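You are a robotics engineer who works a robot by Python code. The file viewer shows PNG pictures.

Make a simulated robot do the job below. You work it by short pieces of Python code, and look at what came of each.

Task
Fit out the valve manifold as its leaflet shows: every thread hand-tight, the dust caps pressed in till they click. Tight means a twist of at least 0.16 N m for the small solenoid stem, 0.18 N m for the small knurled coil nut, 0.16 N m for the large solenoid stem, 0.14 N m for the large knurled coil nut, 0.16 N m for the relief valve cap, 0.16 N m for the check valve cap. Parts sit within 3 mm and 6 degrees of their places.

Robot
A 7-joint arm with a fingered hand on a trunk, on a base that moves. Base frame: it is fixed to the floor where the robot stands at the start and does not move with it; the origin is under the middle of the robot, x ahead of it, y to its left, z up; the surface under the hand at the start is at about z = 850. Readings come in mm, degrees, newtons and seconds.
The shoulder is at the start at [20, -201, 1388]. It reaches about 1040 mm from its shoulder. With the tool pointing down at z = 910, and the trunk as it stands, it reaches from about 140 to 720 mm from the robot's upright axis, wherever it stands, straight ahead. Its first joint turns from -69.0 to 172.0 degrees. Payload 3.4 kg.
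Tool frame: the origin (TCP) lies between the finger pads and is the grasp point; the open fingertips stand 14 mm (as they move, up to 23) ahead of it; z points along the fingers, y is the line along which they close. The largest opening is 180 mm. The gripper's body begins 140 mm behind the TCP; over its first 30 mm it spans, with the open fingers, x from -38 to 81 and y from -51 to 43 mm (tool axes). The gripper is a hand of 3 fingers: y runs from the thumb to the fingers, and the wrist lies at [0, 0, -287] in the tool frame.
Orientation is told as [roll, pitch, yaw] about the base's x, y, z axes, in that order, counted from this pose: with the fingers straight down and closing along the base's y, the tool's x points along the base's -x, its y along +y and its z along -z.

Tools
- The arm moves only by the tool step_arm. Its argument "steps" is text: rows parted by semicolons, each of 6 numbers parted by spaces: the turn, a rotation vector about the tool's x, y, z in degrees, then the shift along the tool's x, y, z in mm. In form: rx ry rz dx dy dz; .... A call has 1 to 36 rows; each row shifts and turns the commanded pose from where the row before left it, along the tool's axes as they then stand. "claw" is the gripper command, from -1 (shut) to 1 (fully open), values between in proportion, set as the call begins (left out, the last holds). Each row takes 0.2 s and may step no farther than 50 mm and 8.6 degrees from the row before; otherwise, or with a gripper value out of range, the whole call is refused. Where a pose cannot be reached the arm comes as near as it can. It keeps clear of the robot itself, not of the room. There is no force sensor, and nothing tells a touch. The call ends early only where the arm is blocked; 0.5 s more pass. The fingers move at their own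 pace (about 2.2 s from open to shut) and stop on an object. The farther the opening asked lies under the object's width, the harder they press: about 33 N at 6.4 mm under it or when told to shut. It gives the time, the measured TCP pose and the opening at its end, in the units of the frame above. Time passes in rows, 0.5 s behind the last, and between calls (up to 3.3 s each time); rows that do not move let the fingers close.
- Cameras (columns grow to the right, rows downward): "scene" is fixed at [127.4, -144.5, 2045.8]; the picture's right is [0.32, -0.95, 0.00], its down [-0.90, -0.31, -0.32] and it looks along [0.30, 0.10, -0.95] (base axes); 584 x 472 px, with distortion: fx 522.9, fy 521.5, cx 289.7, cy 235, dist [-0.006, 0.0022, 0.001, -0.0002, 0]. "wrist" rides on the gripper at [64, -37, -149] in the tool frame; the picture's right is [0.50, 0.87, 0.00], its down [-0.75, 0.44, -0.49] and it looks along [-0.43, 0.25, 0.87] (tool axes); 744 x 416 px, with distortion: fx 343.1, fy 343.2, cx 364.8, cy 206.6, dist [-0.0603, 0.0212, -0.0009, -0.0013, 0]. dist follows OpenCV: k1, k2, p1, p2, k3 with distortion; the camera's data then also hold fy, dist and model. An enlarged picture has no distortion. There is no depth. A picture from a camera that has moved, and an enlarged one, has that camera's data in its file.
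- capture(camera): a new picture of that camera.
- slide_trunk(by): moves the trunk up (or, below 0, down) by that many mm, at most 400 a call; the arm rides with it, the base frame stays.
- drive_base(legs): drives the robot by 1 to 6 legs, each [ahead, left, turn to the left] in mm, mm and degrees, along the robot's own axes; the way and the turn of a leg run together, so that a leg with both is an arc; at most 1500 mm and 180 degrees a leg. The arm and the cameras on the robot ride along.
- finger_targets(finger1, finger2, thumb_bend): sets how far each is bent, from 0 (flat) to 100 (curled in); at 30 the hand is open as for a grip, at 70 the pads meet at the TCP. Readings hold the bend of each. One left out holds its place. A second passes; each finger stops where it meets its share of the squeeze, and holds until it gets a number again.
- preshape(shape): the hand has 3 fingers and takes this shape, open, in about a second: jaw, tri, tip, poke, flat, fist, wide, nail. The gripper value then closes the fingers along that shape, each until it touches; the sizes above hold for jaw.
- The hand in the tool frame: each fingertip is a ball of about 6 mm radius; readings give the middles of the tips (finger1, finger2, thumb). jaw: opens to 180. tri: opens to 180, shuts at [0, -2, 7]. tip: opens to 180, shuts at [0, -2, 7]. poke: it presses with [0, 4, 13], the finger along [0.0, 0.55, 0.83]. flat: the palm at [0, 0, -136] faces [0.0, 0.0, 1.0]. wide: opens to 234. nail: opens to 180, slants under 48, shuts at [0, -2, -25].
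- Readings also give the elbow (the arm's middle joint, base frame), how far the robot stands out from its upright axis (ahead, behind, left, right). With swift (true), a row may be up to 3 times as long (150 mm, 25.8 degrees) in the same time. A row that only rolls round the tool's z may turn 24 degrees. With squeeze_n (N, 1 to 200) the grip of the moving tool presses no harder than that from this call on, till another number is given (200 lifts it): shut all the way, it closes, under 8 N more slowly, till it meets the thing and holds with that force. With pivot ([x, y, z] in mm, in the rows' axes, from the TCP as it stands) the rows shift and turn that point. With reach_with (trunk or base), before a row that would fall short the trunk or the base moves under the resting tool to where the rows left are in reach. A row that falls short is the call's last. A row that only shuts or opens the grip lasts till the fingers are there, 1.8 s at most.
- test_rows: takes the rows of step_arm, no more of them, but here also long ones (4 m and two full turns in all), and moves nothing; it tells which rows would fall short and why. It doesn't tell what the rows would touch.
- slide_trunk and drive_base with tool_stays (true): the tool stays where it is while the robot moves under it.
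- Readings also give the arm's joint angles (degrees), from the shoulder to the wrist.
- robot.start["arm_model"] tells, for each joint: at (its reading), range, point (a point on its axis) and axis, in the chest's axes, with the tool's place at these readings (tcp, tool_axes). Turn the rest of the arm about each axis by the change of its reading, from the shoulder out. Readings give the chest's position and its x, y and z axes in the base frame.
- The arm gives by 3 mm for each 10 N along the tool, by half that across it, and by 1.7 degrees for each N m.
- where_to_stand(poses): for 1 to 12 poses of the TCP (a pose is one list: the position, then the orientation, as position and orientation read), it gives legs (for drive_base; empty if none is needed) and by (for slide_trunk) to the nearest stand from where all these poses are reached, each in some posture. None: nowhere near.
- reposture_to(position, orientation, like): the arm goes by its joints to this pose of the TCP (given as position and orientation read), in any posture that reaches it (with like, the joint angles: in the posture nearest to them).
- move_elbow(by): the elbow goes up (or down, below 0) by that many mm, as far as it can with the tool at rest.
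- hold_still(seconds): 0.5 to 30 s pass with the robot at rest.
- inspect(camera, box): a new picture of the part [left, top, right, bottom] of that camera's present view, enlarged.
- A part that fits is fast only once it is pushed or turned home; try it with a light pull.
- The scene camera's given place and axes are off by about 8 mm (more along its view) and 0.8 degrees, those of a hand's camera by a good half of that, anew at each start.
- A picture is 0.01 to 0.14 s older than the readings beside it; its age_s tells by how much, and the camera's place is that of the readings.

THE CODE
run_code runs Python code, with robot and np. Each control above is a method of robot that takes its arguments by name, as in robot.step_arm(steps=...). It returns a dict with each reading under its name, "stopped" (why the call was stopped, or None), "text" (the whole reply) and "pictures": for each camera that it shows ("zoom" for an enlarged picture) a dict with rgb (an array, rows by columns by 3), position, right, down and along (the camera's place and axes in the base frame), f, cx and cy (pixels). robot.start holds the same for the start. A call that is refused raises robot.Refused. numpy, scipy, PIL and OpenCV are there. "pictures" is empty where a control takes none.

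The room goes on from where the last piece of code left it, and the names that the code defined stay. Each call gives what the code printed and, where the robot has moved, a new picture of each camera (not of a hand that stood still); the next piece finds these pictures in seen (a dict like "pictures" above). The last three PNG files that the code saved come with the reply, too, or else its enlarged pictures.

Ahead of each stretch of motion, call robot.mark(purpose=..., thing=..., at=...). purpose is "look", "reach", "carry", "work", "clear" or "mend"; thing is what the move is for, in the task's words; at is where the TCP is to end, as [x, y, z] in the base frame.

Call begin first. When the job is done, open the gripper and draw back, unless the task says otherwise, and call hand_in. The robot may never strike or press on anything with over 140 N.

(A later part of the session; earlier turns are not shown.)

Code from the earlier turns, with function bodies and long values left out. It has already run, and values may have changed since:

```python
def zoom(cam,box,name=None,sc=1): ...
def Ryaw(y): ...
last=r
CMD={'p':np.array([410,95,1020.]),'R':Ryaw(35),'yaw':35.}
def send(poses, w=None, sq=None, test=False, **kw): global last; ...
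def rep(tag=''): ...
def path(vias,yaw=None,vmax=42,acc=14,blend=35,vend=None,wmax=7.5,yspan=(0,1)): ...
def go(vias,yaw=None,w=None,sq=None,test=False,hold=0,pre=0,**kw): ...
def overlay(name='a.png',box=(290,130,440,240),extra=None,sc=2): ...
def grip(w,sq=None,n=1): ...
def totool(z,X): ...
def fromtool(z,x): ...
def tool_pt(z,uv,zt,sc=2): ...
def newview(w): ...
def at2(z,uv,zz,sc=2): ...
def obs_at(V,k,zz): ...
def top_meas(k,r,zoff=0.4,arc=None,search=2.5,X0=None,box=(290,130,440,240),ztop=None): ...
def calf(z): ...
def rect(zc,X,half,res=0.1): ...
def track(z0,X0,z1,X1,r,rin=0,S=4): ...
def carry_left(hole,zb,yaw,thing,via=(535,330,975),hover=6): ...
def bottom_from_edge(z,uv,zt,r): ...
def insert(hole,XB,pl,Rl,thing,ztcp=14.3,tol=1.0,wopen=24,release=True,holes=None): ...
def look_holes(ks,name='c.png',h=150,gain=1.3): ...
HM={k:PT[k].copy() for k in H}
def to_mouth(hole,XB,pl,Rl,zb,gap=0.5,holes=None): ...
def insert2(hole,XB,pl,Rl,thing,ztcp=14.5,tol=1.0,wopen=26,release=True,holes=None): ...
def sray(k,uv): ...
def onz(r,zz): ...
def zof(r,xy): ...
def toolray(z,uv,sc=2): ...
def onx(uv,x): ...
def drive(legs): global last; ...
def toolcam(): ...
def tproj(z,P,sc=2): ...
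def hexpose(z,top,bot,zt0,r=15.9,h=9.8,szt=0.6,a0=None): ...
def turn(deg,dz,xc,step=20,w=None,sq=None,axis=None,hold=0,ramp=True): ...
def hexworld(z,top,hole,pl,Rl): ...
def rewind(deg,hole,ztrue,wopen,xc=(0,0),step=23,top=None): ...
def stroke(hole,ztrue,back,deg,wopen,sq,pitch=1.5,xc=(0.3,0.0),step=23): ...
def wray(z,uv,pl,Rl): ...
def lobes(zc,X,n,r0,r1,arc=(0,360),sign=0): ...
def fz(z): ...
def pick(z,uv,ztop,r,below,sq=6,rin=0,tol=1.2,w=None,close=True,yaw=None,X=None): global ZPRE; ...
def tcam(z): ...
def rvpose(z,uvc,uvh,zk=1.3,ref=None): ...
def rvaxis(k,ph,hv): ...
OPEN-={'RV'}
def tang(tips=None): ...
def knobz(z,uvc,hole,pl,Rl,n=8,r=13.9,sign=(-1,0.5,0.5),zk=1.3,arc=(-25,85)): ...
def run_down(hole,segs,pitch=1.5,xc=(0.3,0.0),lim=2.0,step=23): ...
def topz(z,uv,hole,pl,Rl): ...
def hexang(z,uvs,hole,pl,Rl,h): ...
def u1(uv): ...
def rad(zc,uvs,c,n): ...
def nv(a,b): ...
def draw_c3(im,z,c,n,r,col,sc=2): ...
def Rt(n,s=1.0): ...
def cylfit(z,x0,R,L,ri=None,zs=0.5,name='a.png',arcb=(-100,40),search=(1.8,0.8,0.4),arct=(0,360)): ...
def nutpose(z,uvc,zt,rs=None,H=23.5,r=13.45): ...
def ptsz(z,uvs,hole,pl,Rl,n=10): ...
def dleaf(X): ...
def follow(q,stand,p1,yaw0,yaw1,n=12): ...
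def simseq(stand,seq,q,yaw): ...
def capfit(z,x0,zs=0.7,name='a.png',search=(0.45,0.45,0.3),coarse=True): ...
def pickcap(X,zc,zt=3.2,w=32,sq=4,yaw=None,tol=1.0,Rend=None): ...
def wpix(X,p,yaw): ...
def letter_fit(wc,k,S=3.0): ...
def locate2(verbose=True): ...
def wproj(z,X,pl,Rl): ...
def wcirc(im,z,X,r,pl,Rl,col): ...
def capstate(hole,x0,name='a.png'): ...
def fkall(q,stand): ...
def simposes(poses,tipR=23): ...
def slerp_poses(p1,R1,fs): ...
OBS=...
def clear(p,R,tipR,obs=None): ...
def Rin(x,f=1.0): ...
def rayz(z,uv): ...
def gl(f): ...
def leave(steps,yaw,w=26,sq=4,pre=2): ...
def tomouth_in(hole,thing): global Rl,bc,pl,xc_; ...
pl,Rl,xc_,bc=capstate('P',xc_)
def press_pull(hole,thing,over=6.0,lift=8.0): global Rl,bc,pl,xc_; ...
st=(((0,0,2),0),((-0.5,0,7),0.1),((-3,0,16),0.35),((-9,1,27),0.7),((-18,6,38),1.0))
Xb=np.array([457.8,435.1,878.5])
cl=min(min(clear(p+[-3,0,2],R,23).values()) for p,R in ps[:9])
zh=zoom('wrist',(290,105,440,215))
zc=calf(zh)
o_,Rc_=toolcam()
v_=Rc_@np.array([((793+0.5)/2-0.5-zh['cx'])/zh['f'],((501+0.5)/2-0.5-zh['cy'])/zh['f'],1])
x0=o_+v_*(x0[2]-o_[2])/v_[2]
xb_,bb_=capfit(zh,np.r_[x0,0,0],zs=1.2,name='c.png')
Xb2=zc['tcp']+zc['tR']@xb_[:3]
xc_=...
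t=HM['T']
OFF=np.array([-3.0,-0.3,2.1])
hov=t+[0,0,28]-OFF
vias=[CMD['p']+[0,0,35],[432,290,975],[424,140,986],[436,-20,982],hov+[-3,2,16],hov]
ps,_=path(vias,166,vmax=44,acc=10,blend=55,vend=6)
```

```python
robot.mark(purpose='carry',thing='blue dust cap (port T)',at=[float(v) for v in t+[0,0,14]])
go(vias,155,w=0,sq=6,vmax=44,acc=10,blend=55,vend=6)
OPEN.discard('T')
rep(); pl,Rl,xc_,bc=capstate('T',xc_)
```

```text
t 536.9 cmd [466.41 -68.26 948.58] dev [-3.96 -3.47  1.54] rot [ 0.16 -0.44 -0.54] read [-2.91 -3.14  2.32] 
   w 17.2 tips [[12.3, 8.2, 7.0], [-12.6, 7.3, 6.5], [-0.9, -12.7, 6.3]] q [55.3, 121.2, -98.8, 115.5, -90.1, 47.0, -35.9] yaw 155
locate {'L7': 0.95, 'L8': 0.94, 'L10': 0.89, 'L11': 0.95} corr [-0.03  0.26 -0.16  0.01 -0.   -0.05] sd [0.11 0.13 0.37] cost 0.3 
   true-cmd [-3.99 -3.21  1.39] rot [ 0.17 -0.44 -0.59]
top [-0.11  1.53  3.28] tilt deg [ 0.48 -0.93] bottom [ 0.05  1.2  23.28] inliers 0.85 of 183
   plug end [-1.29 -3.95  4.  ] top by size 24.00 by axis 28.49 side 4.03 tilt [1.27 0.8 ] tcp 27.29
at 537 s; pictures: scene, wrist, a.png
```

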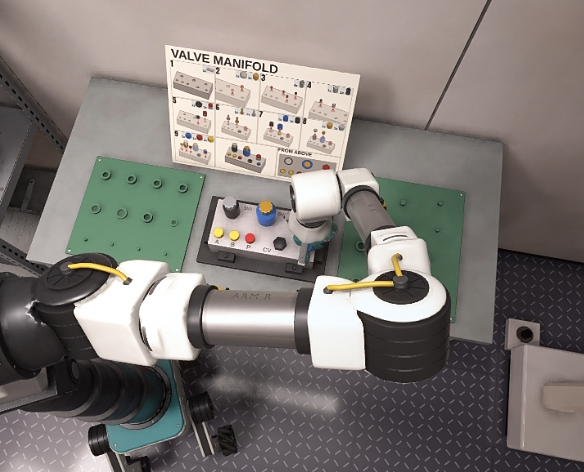

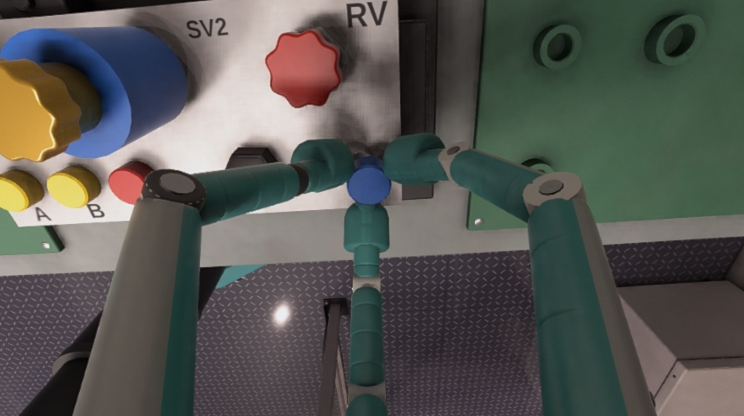

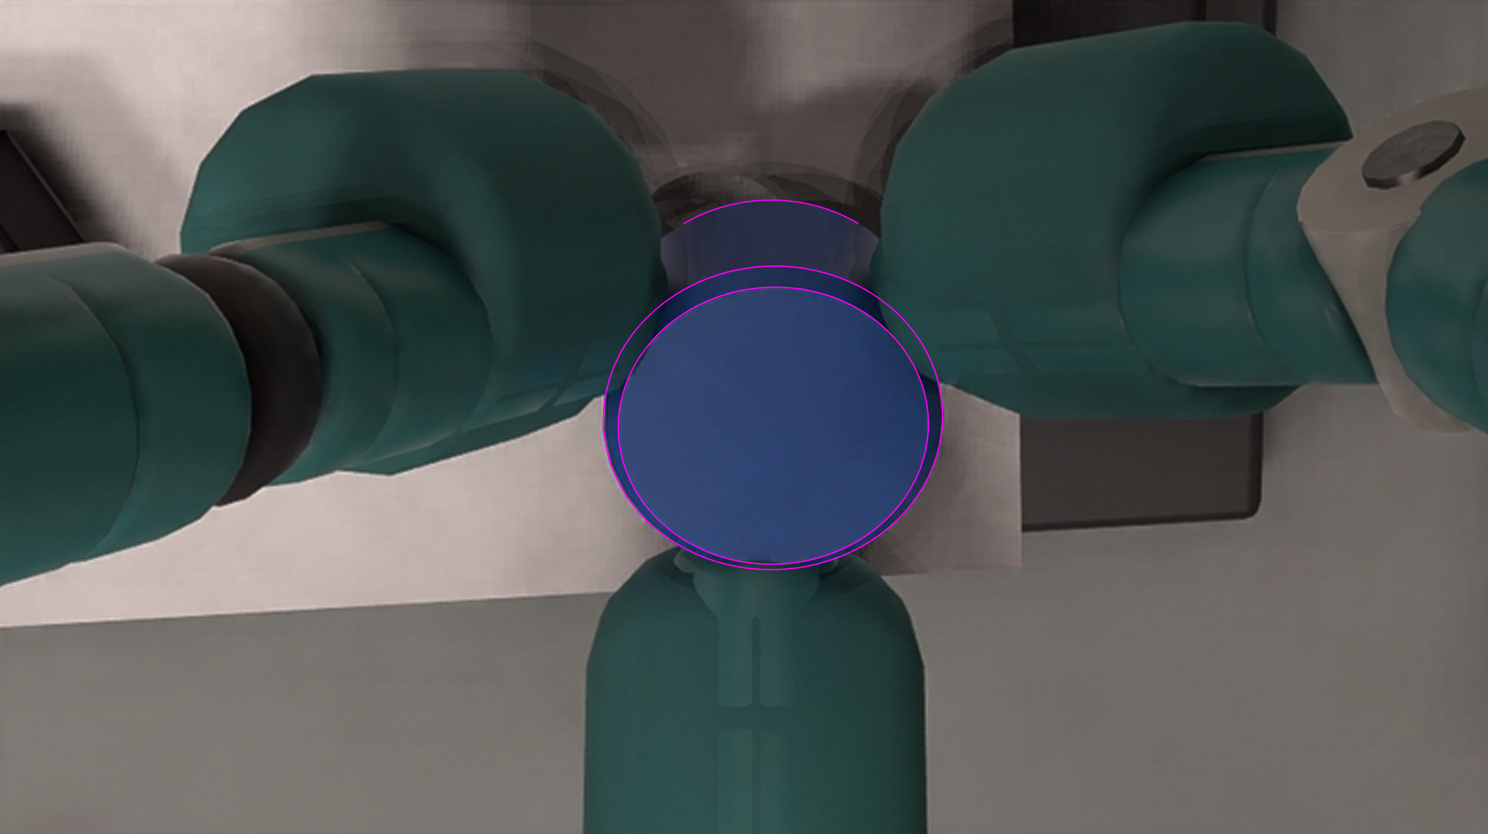

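```python
e=pl+Rl@bc-t
robot.mark(purpose='carry',thing='blue dust cap (port T)',at=[float(v) for v in t+[0,0,14]])
pa=CMD['p'].copy()
send([(pa-np.r_[0.85*a*e[:2],f*(e[2]-0.3)],CMD['R']) for a,f in ((0.45,0.2),(0.85,0.6),(1,1.0))])
pl,Rl,xc_,bc=capstate('T',xc_); e=pl+Rl@bc-t
if np.hypot(*e[:2])<1.0:
    robot.mark(purpose='work',thing='blue dust cap (port T)',at=[float(v) for v in t+[0,0,14]])
    pa=CMD['p'].copy()
    send([(pa-np.r_[0.7*a*e[:2],f*(e[2]+7.4)],CMD['R']) for a,f in ((0.7,0.1),(1,0.28),(1,0.52),(1,0.78),(1,1.0))])
    pl,Rl,xc_,bc=capstate('T',xc_)
rep();
```

```text
locate {'L0': 0.97, 'L7': 0.94, 'L8': 0.93, 'L10': 0.88, 'L11': 0.95} corr [-0.35 -0.24 -0.59  0.01  0.02  0.05] sd [0.07 0.07 0.23] cost 0.6 
   true-cmd [-3.79 -0.49  1.67] rot [ 0.1  -0.02 -0.07]
top [-0.17  1.75  3.3 ] tilt deg [ 0.49 -0.84] bottom [ 0.    1.46 23.3 ] inliers 0.80 of 183
   plug end [-0.3   1.88  0.57] top by size 20.56 by axis 21.35 side 1.71 tilt [0.82 0.65] tcp 23.86
 t 538.1 cmd [467.5  -64.91 944.88] dev [-3.43 -0.25  2.26] rot [ 0.09 -0.04 -0.13] read [-3.3  -0.09  3.02] 
   w 17.2 tips [[12.3, 8.2, 7.0], [-12.6, 7.3, 6.5], [-0.9, -12.7, 6.3]] q [56.6, 120.0, -99.3, 115.3, -91.1, 48.3, -35.1] yaw 155
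at 538 s; pictures: scene, wrist, a.png
```

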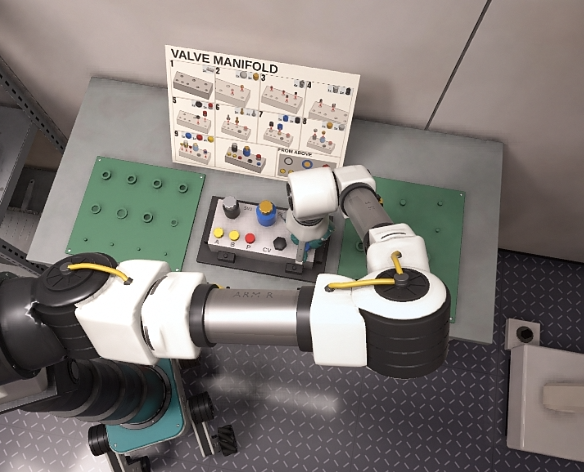

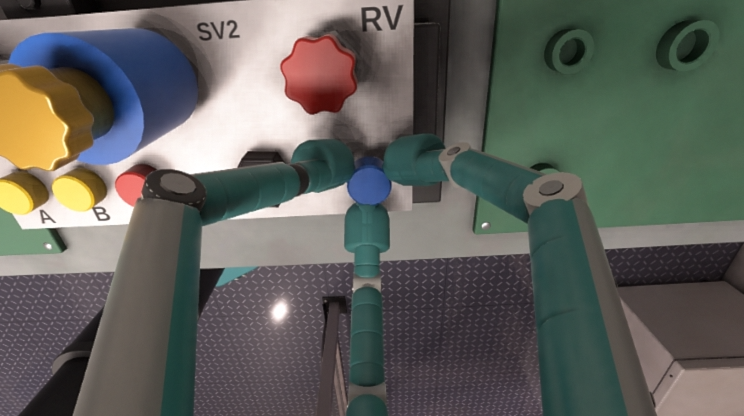

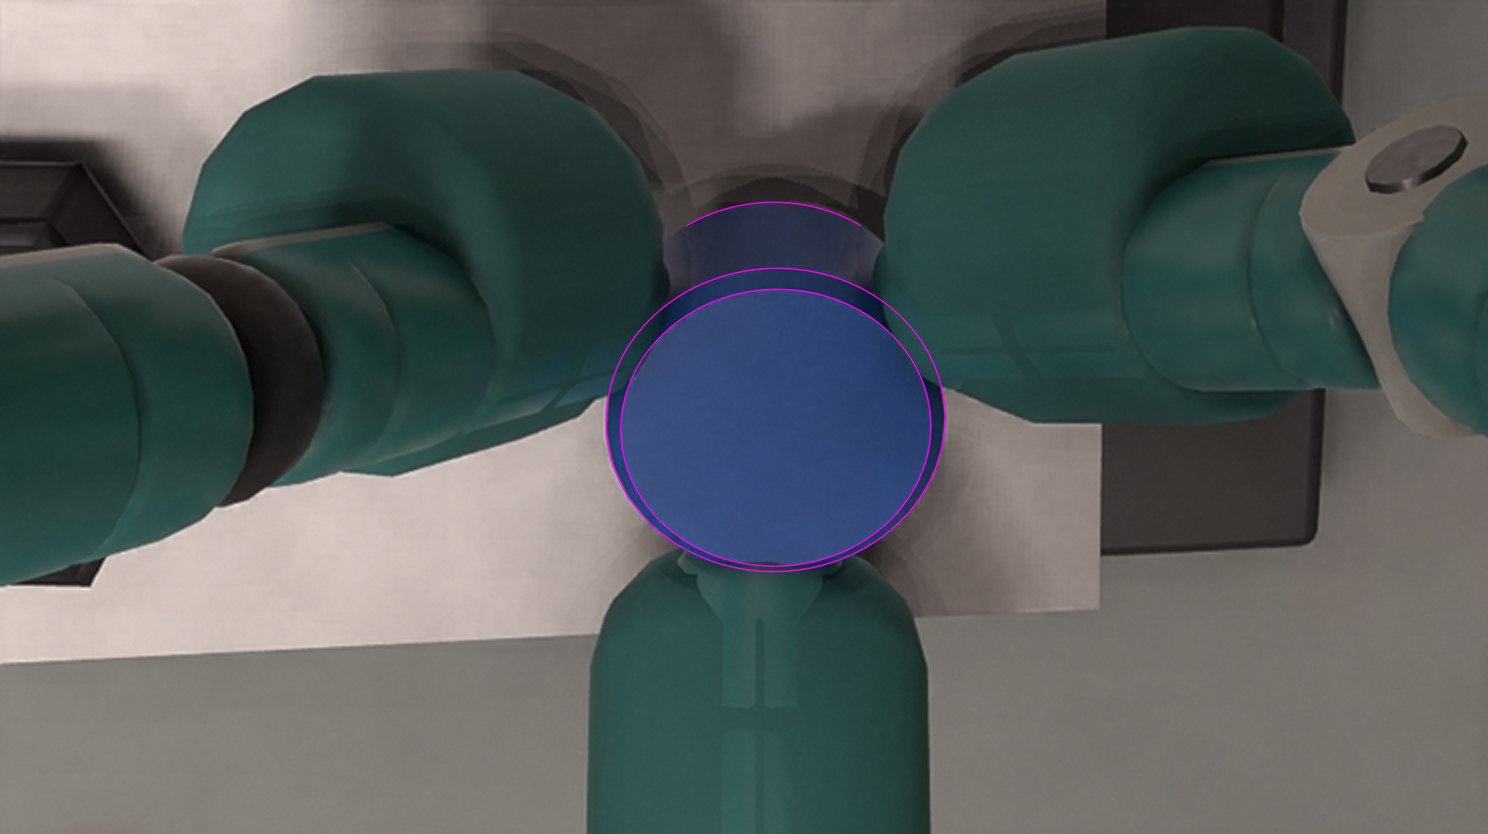

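```python
robot.mark(purpose='carry',thing='blue dust cap (port T)',at=[float(v) for v in t+[0,0,14]])
send(slerp_poses(CMD['p']-np.r_[0.85*e[:2],0.5],CMD['R'],[0.6,1.0]))
pl,Rl,xc_,bc=capstate('T',xc_); e=pl+Rl@bc-t
if np.hypot(*e[:2])<1.1:
    robot.mark(purpose='work',thing='blue dust cap (port T)',at=[float(v) for v in t+[0,0,14]])
    pa=CMD['p'].copy()
    send([(pa-np.r_[0.6*a*e[:2],f*(e[2]+7.4)],CMD['R']) for a,f in ((0.7,0.1),(1,0.28),(1,0.52),(1,0.78),(1,1.0))])
    pl,Rl,xc_,bc=capstate('T',xc_)
rep();
```

```text
locate {'L0': 0.97, 'L7': 0.94, 'L8': 0.93, 'L10': 0.88, 'L11': 0.95} corr [-0.54 -0.71 -0.34 -0.    0.    0.08] sd [0.07 0.07 0.23] cost 0.8 
   true-cmd [-3.92 -0.55  2.81] rot [ 0.05  0.03 -0.12]
top [-0.18  1.74  3.32] tilt deg [ 0.44 -0.69] bottom [-0.02  1.5  23.32] inliers 0.82 of 182
   plug end [-0.24  0.18  1.19] top by size 21.19 by axis 22.13 side 0.06 tilt [0.66 0.49] tcp 24.50
locate {'L7': 0.94, 'L8': 0.92, 'L10': 0.87, 'L11': 0.94} corr [-0.45  0.28 -0.66 -0.02 -0.02  0.03] sd [0.1  0.13 0.37] cost 0.6 
   true-cmd [-3.81 -0.12  2.1 ] rot [ 0.05  0.11 -0.09]
top [-0.09  1.82  2.75] tilt deg [-0.06 -0.51] bottom [-0.11  1.64 22.75] inliers 0.85 of 186
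   plug end [-0.16  0.41 -7.54] top by size 12.46 by axis 12.78 side 0.24 tilt [0.06 0.54] tcp 15.21
 t 540.3 cmd [467.9  -66.61 935.79] dev [-3.36 -0.4   2.76] rot [ 0.07  0.12 -0.12] read [-2.9   0.01  2.01] 
   w 17.1 tips [[12.3, 8.2, 7.0], [-12.6, 7.3, 6.5], [-0.9, -12.7, 6.3]] q [56.4, 119.1, -100.2, 114.5, -91.4, 47.1, -34.9] yaw 155
at 540 s; pictures: scene, wrist, a.png
```

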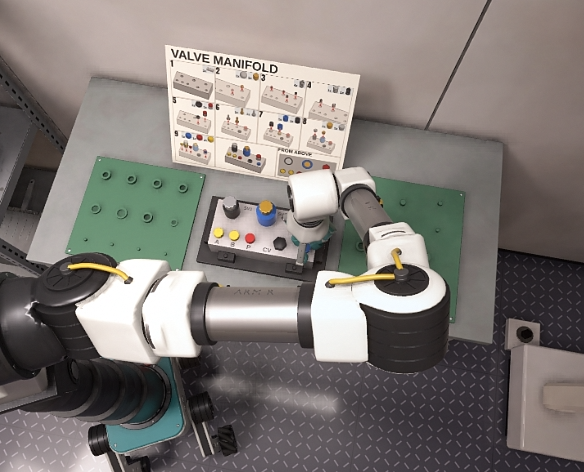

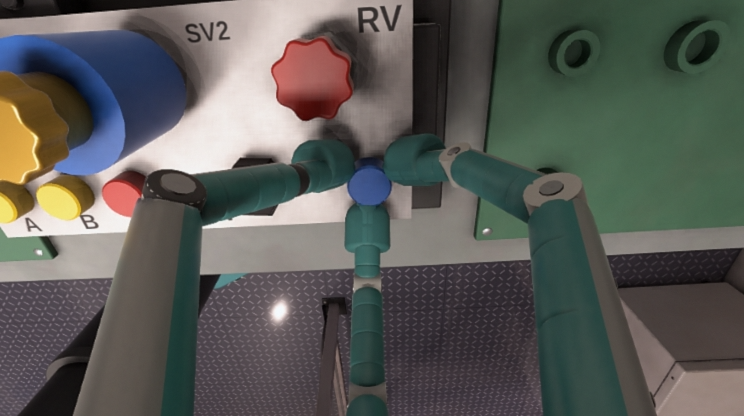

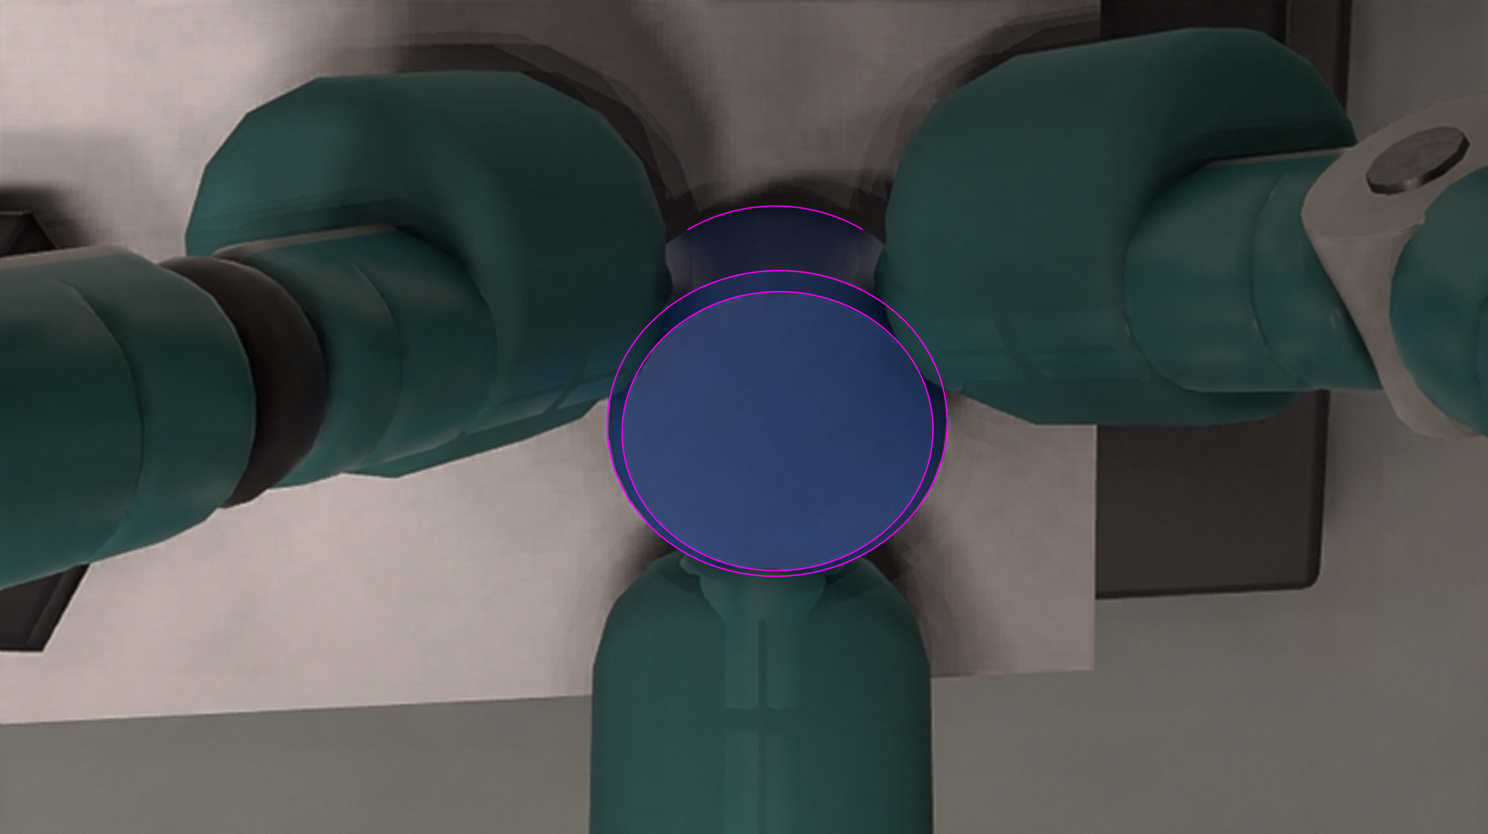

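```python
press_pull('T','blue dust cap (port T)',over=5.8,lift=7.6)
```

```text
locate {'L7': 0.93, 'L8': 0.92, 'L10': 0.87, 'L11': 0.95} corr [-0.4   0.4  -0.75 -0.03 -0.02  0.05] sd [0.1  0.13 0.38] cost 0.7 
   true-cmd [-3.65 -0.14  6.35] rot [ 0.07 -0.02 -0.14]
top [-0.07  1.89  1.71] tilt deg [-0.46  0.29] bottom [-0.24  2.   21.71] inliers 0.87 of 175
   plug end [-0.21  0.13 -8.05] top by size 11.95 by axis 11.99 side 0.13 tilt [-0.52  0.  ] tcp 13.66
 t 541.5 cmd [467.9  -66.61 929.99] dev [-3.25 -0.54  7.1 ] rot [ 0.09  0.   -0.19] read [-3.2  -1.09  8.21] 
   w 17.7 tips [[13.1, 7.5, 5.7], [-13.1, 8.2, 5.4], [0.0, -11.8, 7.0]] q [56.3, 118.8, -100.5, 114.1, -91.4, 46.8, -34.9] yaw 155
locate {'L7': 0.94, 'L8': 0.92, 'L10': 0.87, 'L11': 0.95} corr [ 0.3   0.26 -0.1   0.01 -0.   -0.04] sd [0.1  0.13 0.36] cost 0.2 
   true-cmd [-3.45  0.26  2.01] rot [ 0.07  0.01 -0.09]
top [-0.17  1.95  3.08] tilt deg [0.33 0.97] bottom [-0.05  2.29 23.08] inliers 0.85 of 185
   plug end [ 0.01  0.18 -6.16] top by size 13.84 by axis 13.60 side 0.50 tilt [-0.13 -0.95] tcp 16.92
 t 543.1 cmd [467.9  -66.61 937.59] dev [-3.76 -0.01  2.12] rot [ 0.06  0.01 -0.06] read [-3.9  -0.19  2.41] 
   w 16.9 tips [[13.7, 8.7, 6.4], [-13.5, 9.2, 6.8], [-0.2, -14.2, 7.5]] q [56.1, 119.2, -99.8, 114.6, -91.2, 47.2, -34.9] yaw 155
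at 543 s; pictures: scene, wrist, b.png, a.png
```

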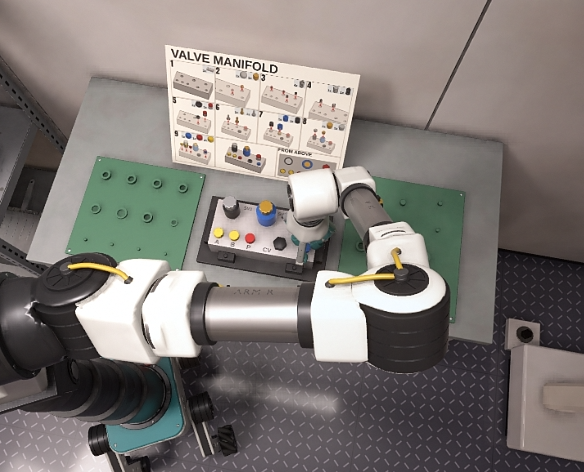

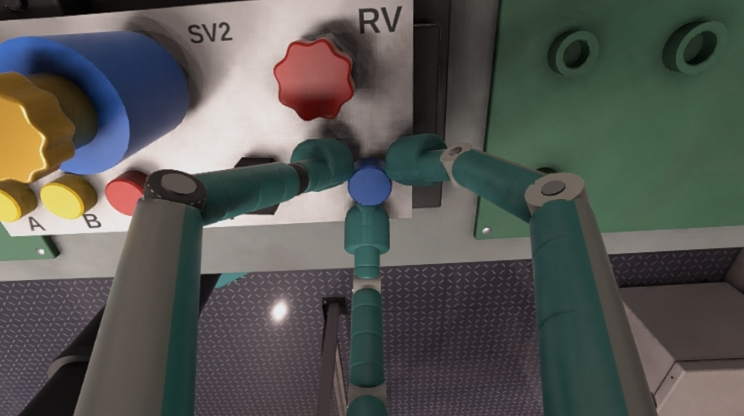

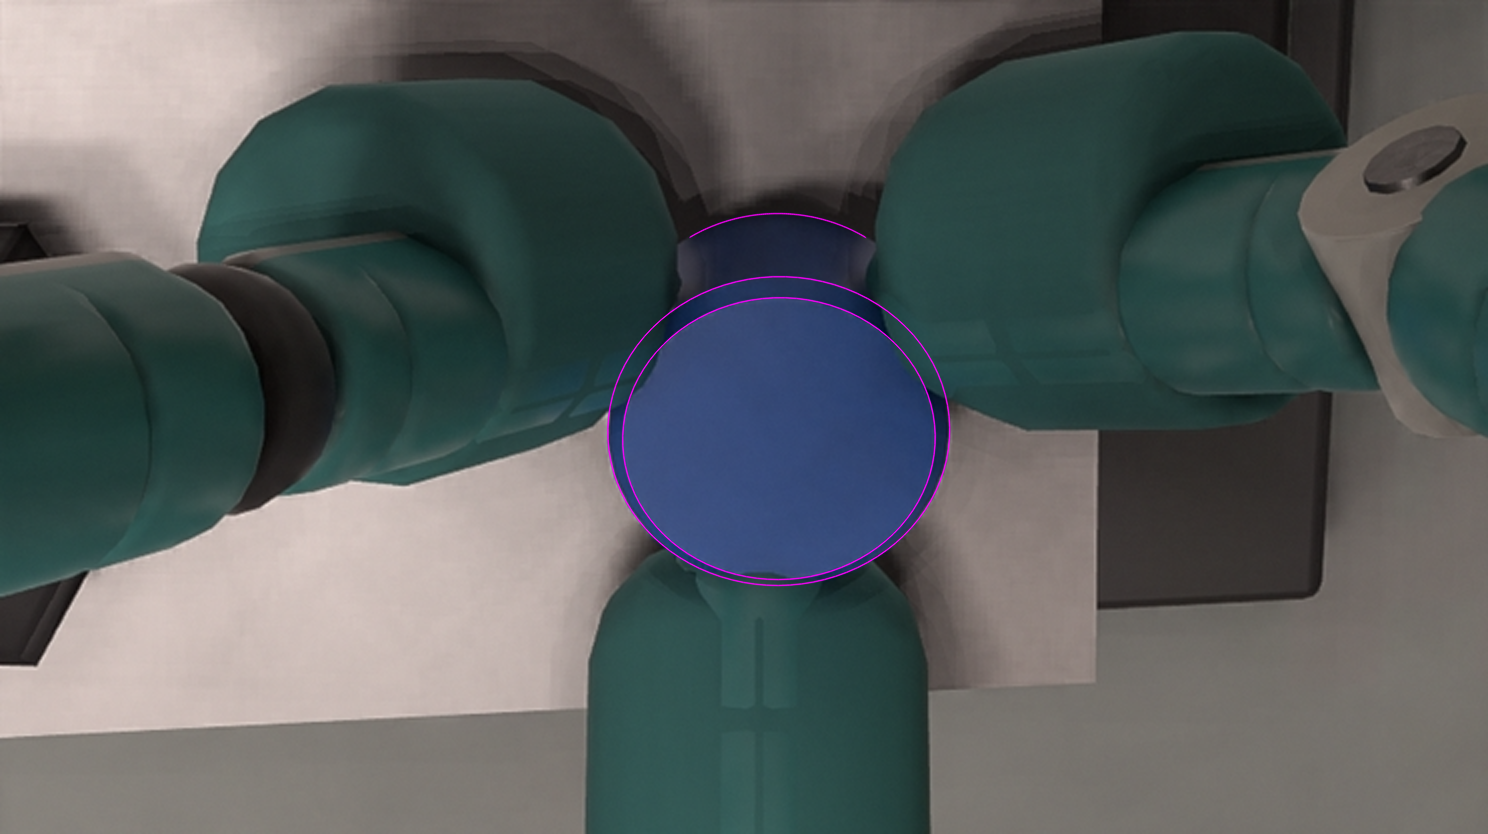

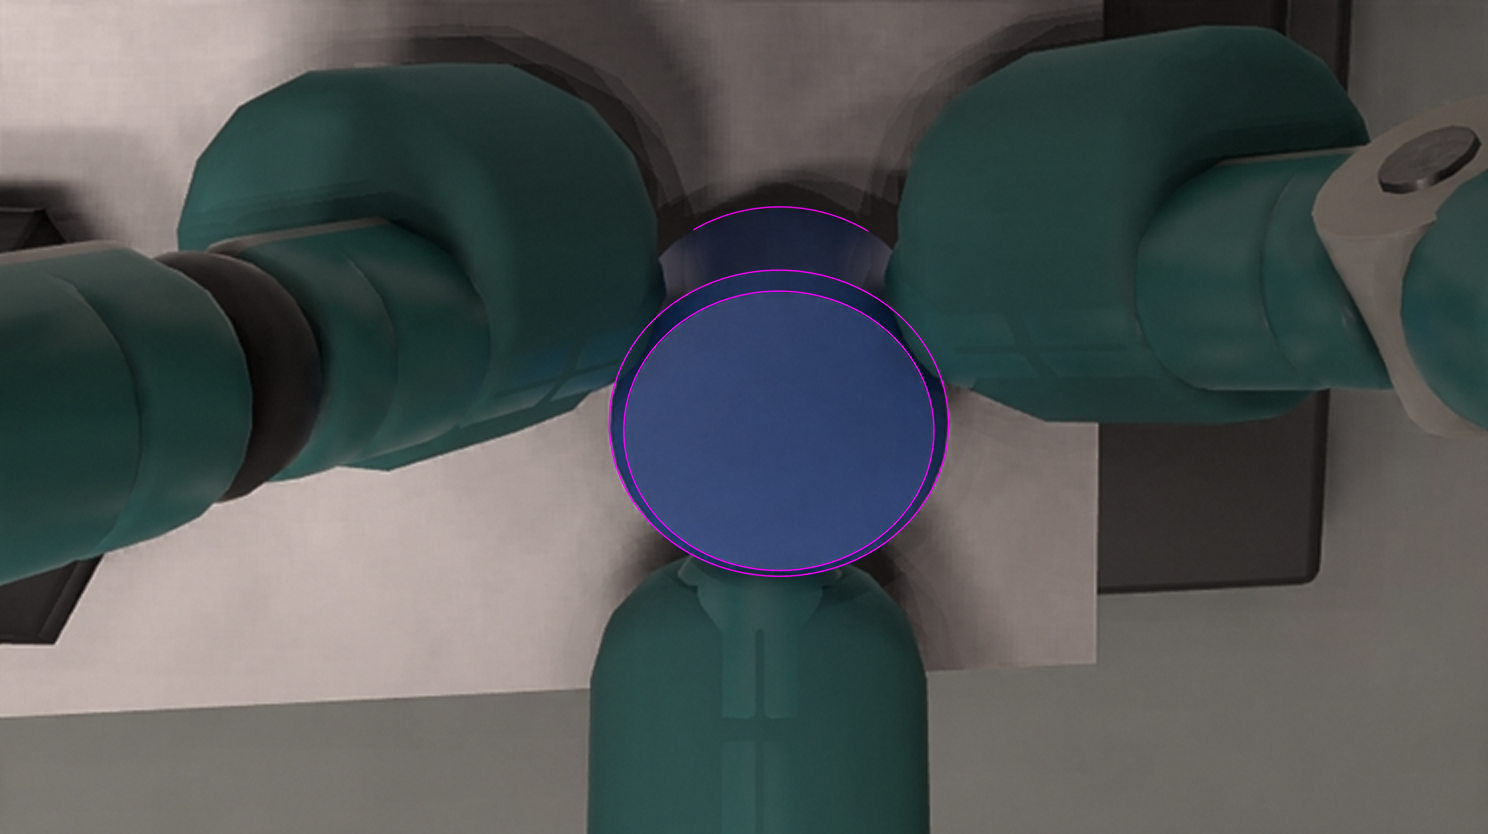

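```python
robot.mark(purpose='work',thing='blue dust cap (port T)',at=[float(v) for v in t+[0,0,32]])
pa=CMD['p'].copy()
send([(pa+[0,0,dz_],CMD['R']) for dz_ in (1.5,5,10,14,15.5)],w=0,sq=7)
pl,Rl,xc_,bc=capstate('T',xc_); e=pl+Rl@bc-t; rep()
robot.mark(purpose='carry',thing='blue dust cap (port T)',at=[float(v) for v in t+[0,0,14]])
# return along the commanded line that entered the port before
tgt=np.r_[pa[:2]-0.4*e[:2],CMD['p'][2]-(e[2]-0.3)]
send(slerp_poses(tgt,CMD['R'],[0.25,0.6,0.87,1.0]))
pl,Rl,xc_,bc=capstate('T',xc_); e=pl+Rl@bc-t
if np.hypot(*e[:2])<1.1:
    robot.mark(purpose='work',thing='blue dust cap (port T)',at=[float(v) for v in t+[0,0,14]])
    pa=CMD['p'].copy()
    send([(pa-np.r_[0.6*a*e[:2],f*(e[2]+7.4)],CMD['R']) for a,f in ((0.7,0.1),(1,0.28),(1,0.52),(1,0.78),(1,1.0))])
    pl,Rl,xc_,bc=capstate('T',xc_)
rep();
```

```text
locate {'L0': 0.96, 'L7': 0.95, 'L8': 0.93, 'L10': 0.89, 'L11': 0.95} corr [ 0.04 -0.29 -1.6  -0.06 -0.06  0.02] sd [0.08 0.08 0.27] cost 1.8 
   true-cmd [-2.92 -0.5   1.35] rot [ 0.05  0.07 -0.09]
top [-0.17  1.89  2.94] tilt deg [0.09 1.03] bottom [-0.14  2.25 22.93] inliers 0.82 of 179
   plug end [ 0.46 -0.51  8.82] top by size 28.82 by axis 27.64 side 0.26 tilt [-0.42 -0.92] tcp 31.76
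 t 544.5 cmd [467.9  -66.61 953.09] dev [-2.95 -0.2   2.95] rot [ 0.11  0.12 -0.11] read [-1.9  -0.89  1.71] 
   w 17.5 tips [[12.7, 7.8, 7.5], [-12.3, 8.4, 7.1], [0.3, -13.2, 7.4]] q [55.9, 120.9, -97.9, 115.6, -90.0, 48.8, -35.8] yaw 155
locate {'L0': 0.97, 'L7': 0.94, 'L8': 0.93, 'L10': 0.88, 'L11': 0.95} corr [-0.73  0.15  0.15  0.03  0.02  0.  ] sd [0.07 0.07 0.24] cost 0.5 
   true-cmd [-3.64 -0.54  3.22] rot [ 0.01  0.12 -0.07]
top [-0.14  1.88  2.86] tilt deg [0.23 1.41] bottom [-0.06  2.37 22.85] inliers 0.82 of 183
   plug end [-0.45 -0.51  2.25] top by size 22.25 by axis 22.79 side 0.00 tilt [-0.51 -1.36] tcp 25.10
locate {'L7': 0.94, 'L8': 0.92, 'L10': 0.87, 'L11': 0.95} corr [-0.06  0.76 -1.04 -0.04 -0.03  0.07] sd [0.1  0.14 0.4 ] cost 1.1 
   true-cmd [-3.83 -1.13  2.81] rot [ 0.13  0.1  -0.09]
top [-0.17  1.76  2.56] tilt deg [-0.33  0.35] bottom [-0.28  1.88 22.55] inliers 0.83 of 181
   plug end [-0.36 -0.21 -7.52] top by size 12.48 by axis 12.85 side 0.17 tilt [-0.55 -0.05] tcp 15.04
 t 546.7 cmd [467.98 -66.11 934.91] dev [-3.78 -1.89  3.84] rot [ 0.17  0.13 -0.16] read [-2.48 -2.29  3.49] 
   w 17.5 tips [[12.7, 7.8, 7.5], [-12.3, 8.4, 7.1], [0.3, -13.2, 7.4]] q [55.5, 119.0, -99.9, 114.4, -91.0, 46.6, -35.1] yaw 155
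at 547 s; pictures: scene, wrist, a.png
```

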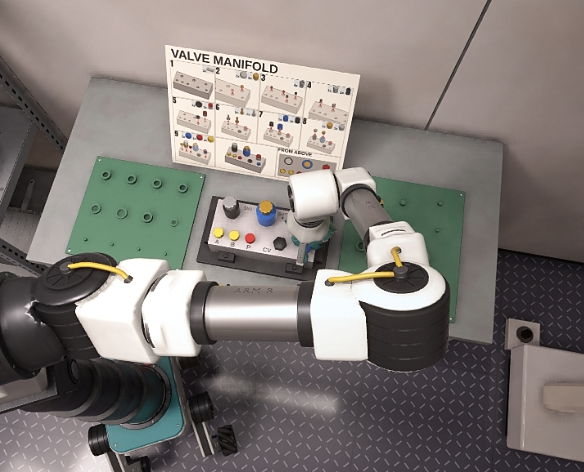

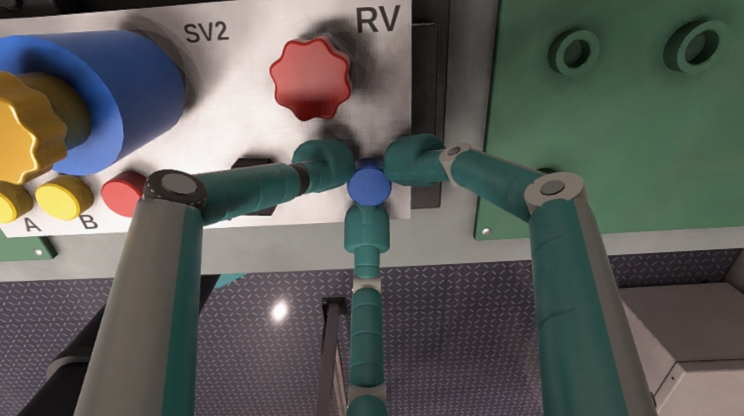

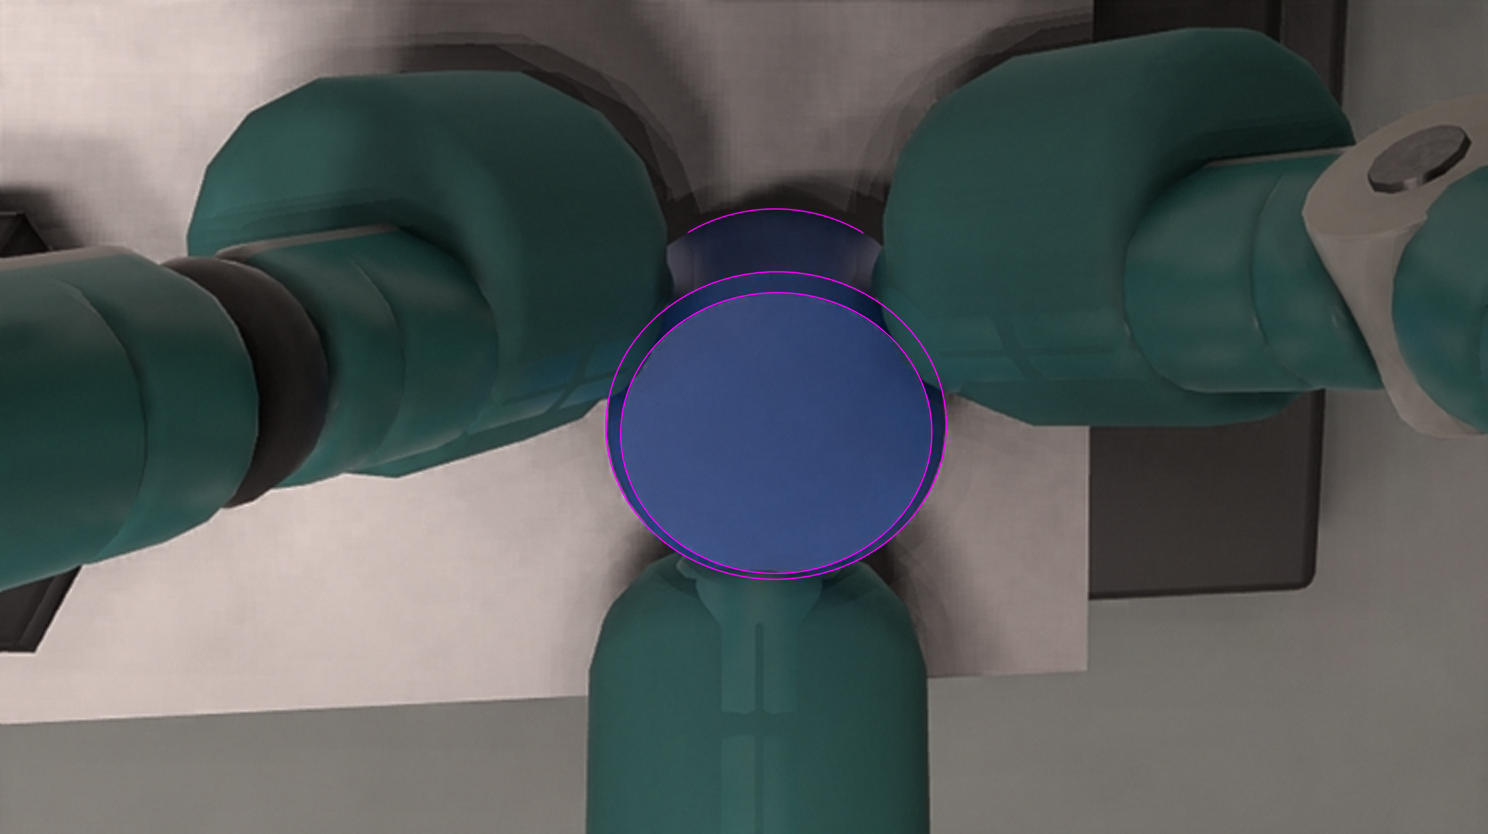

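```python
robot.mark(purpose='work',thing='blue dust cap (port T)',at=[float(v) for v in t+[0,0,13]])
send(slerp_poses(CMD['p']-[0,0,8.6],CMD['R'],[0.0,0.08,0.3,0.55,0.8,0.95,1.0]),w=0,sq=26)
pl,Rl,xc_,bc=capstate('T',xc_+[0,0,-1,0,0]); rep();
```

```text
locate {'L0': 0.96, 'L7': 0.93, 'L8': 0.92, 'L10': 0.87, 'L11': 0.95} corr [-0.99 -0.41 -0.97 -0.02 -0.   -0.01] sd [0.06 0.06 0.23] cost 1.0 
   true-cmd [-3.62  0.21  8.43] rot [-0.06 -0.16 -0.14]
top [-0.05  3.02  0.78] tilt deg [-0.41 -0.34] bottom [-0.2   2.9  20.78] inliers 0.84 of 180
   plug end [-0.4   0.1  -8.72] top by size 11.28 by axis 12.03 side 0.01 tilt [-0.07  0.43] tcp 12.06
 t 548.3 cmd [467.98 -66.11 926.31] dev [-2.63  0.62  9.39] rot [-0.04 -0.15 -0.13] read [-2.78 -0.09  9.59] 
   w 18.9 tips [[12.9, 8.1, 5.6], [-12.6, 9.4, 5.8], [-0.3, -11.2, 7.4]] q [55.3, 118.4, -100.1, 114.0, -91.4, 46.1, -34.6] yaw 155
at 548 s; pictures: scene, wrist, a.png
```

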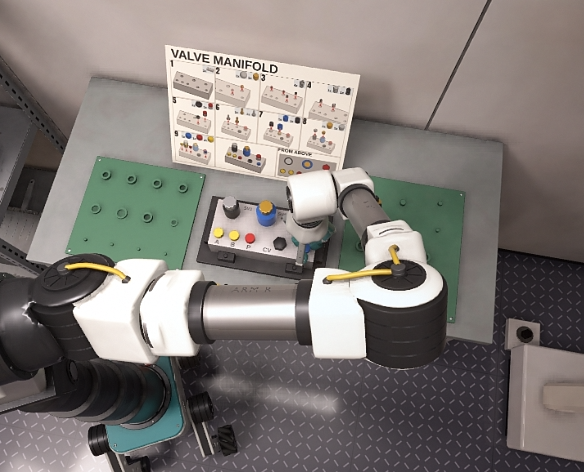

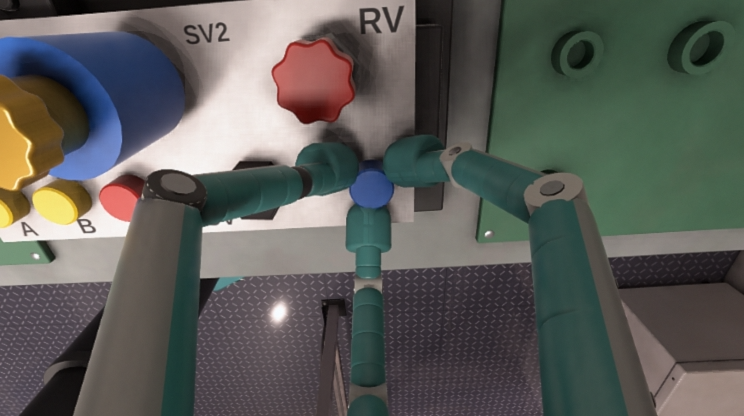

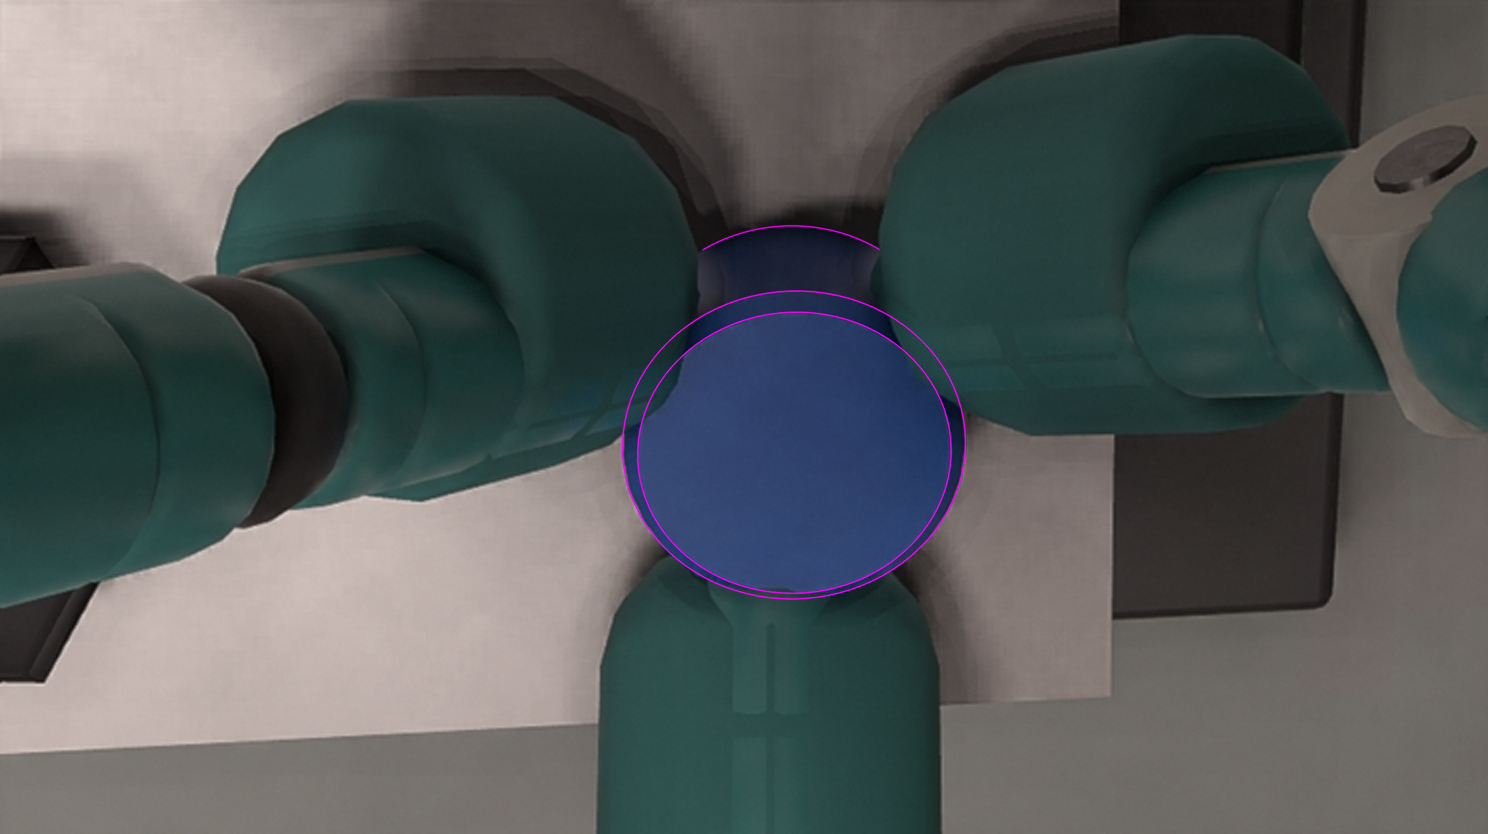

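```python
robot.mark(purpose='work',thing='blue dust cap (port T)',at=[float(v) for v in t+[0,0,17]])
pa=CMD['p'].copy()
send([(np.r_[pa[:2],z_],CMD['R']) for z_ in (929.0,931.5,932.5,933.5,935.0,936.5,937.6)],w=0,sq=1)
pl,Rl,xc_,bc=capstate('T',xc_+[0,-1,3,0,0]); rep();
```

```text
locate {'L7': 0.94, 'L8': 0.92, 'L10': 0.87, 'L11': 0.94} corr [ 0.79  1.17 -0.33 -0.   -0.01 -0.01] sd [0.1  0.13 0.36] cost 1.1 
   true-cmd [-3.72 -1.32  0.56] rot [ 0.05  0.06 -0.1 ]
top [-0.79  1.6   4.35] tilt deg [-0.57  0.24] bottom [-0.99  1.69 24.35] inliers 0.88 of 185
   plug end [-0.78  0.05 -8.87] top by size 11.13 by axis 12.23 side 0.08 tilt [-0.68  0.07] tcp 15.48
 t 550.3 cmd [467.98 -66.11 937.6 ] dev [-4.51 -2.49  0.89] rot [ 0.05  0.07 -0.08] read [-3.68 -2.09  1.2 ] 
   w 18.0 tips [[14.1, 8.2, 6.7], [-14.6, 9.2, 6.5], [0.5, -13.7, 8.1]] q [56.7, 119.1, -100.5, 114.3, -91.3, 47.2, -35.1] yaw 155
at 550 s; pictures: scene, wrist, a.png
```

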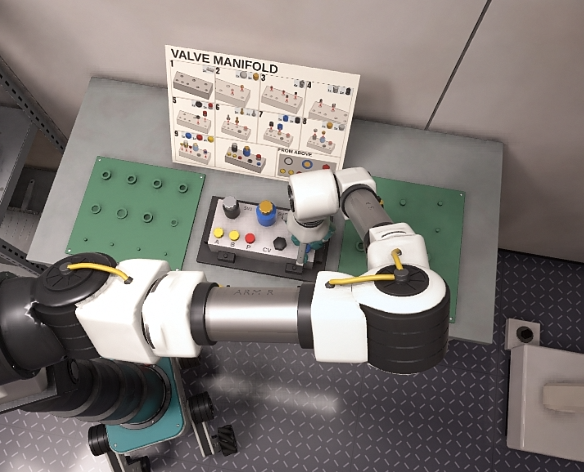

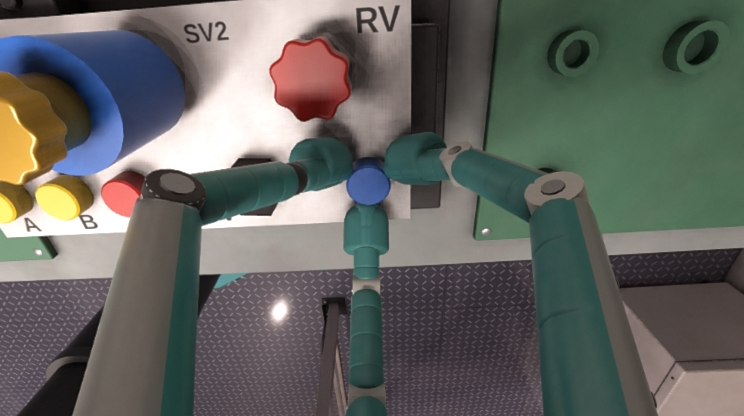

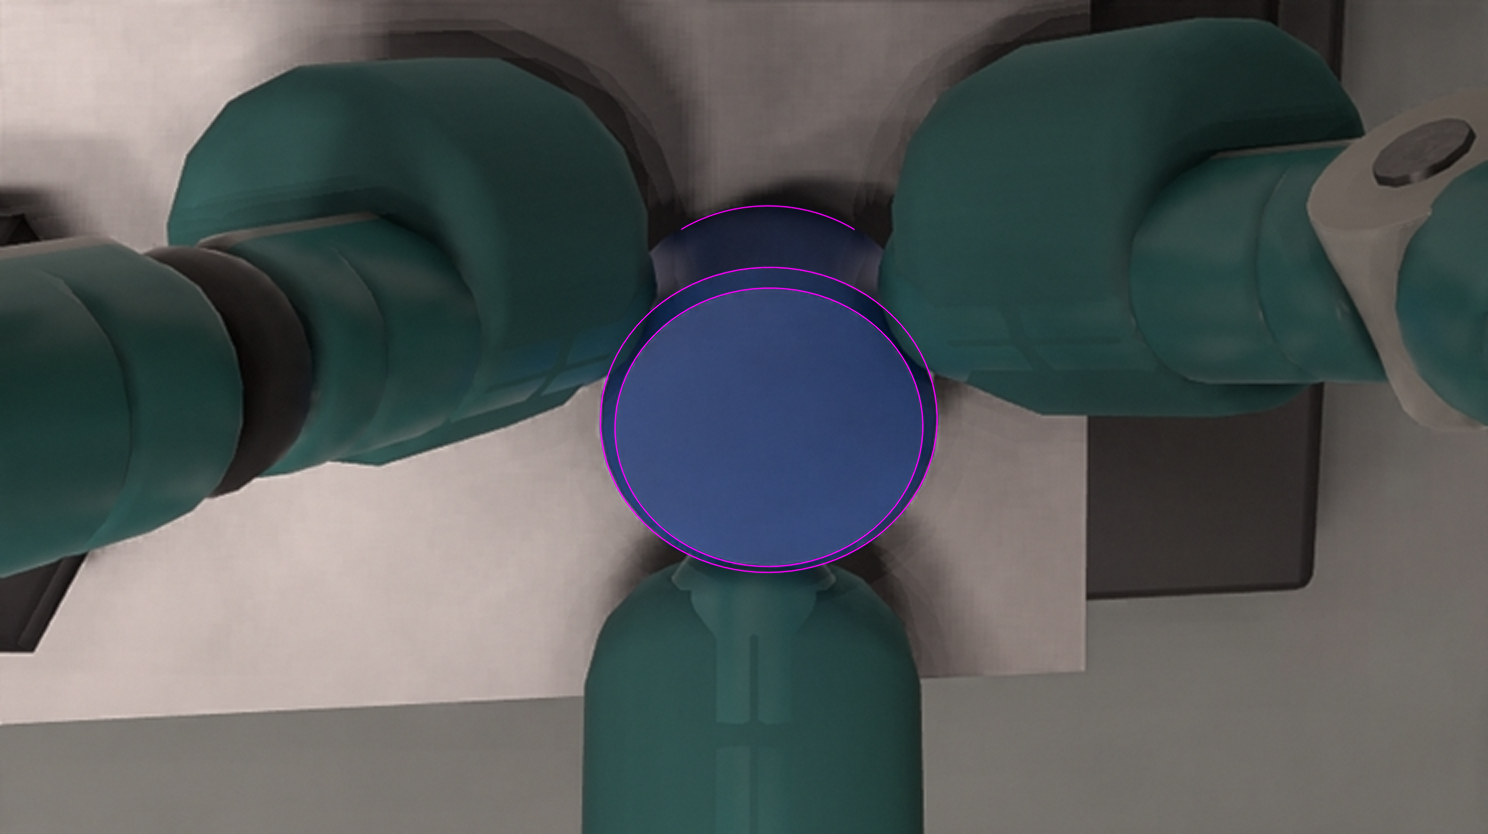

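```python
st=(((0,0,2),0),((0,0,8),0.1),((-1,-1,18),0.35),((-4,-4,32),0.7),((-9,-10,48),1.0))
for d_,f_ in st: print(d_,{k:float(v) for k,v in clear(pl+d_,Ryaw(155),21.5).items() if v<20})
robot.mark(purpose='clear',thing='blue dust cap (port T)',at=[425.,-150.,1070.])
leave(st,155,w=30,sq=4)
zz_=zoom('wrist',(250,70,480,240),'b.png')
vias=[[445,-105,1030],[428,-150,1068]]
tx=go(vias,150,test=True,vmax=35,acc=14,vend=9); print(tx)
if tx.startswith('every row'):
    go(vias,150,w=110,vmax=35,acc=14,vend=9)
rep();
```

```text
(0, 0, 2) {'CV': 9.9, 'RV': 8.7}
(0, 0, 8) {'CV': 12.6, 'RV': 8.7}
(-1, -1, 18) {'CV': 18.4, 'RV': 9.6}
(-4, -4, 32) {'RV': 16.8}
(-9, -10, 48) {}
every row is in reach
fingertips at the last pose, as now bent (base frame): [[435.0, -169.0, 1064.0], [404.0, -151.0, 1063.0], [436.0, -132.0, 1063.0]]
 t 555.1 cmd [ 428. -150. 1068.] dev [-4.67 -1.62  2.53] rot [-0.01 -0.13 -0.15] read [-4.  -1.9  1.8] 
   w 109.4 tips [[53.0, 30.8, 6.8], [-53.0, 30.3, 6.4], [-0.7, -60.0, 7.4]] q [58.1, 141.9, -92.7, 116.3, -76.1, 58.9, -54.4] yaw 150
at 555 s; pictures: scene, wrist, b.png
```

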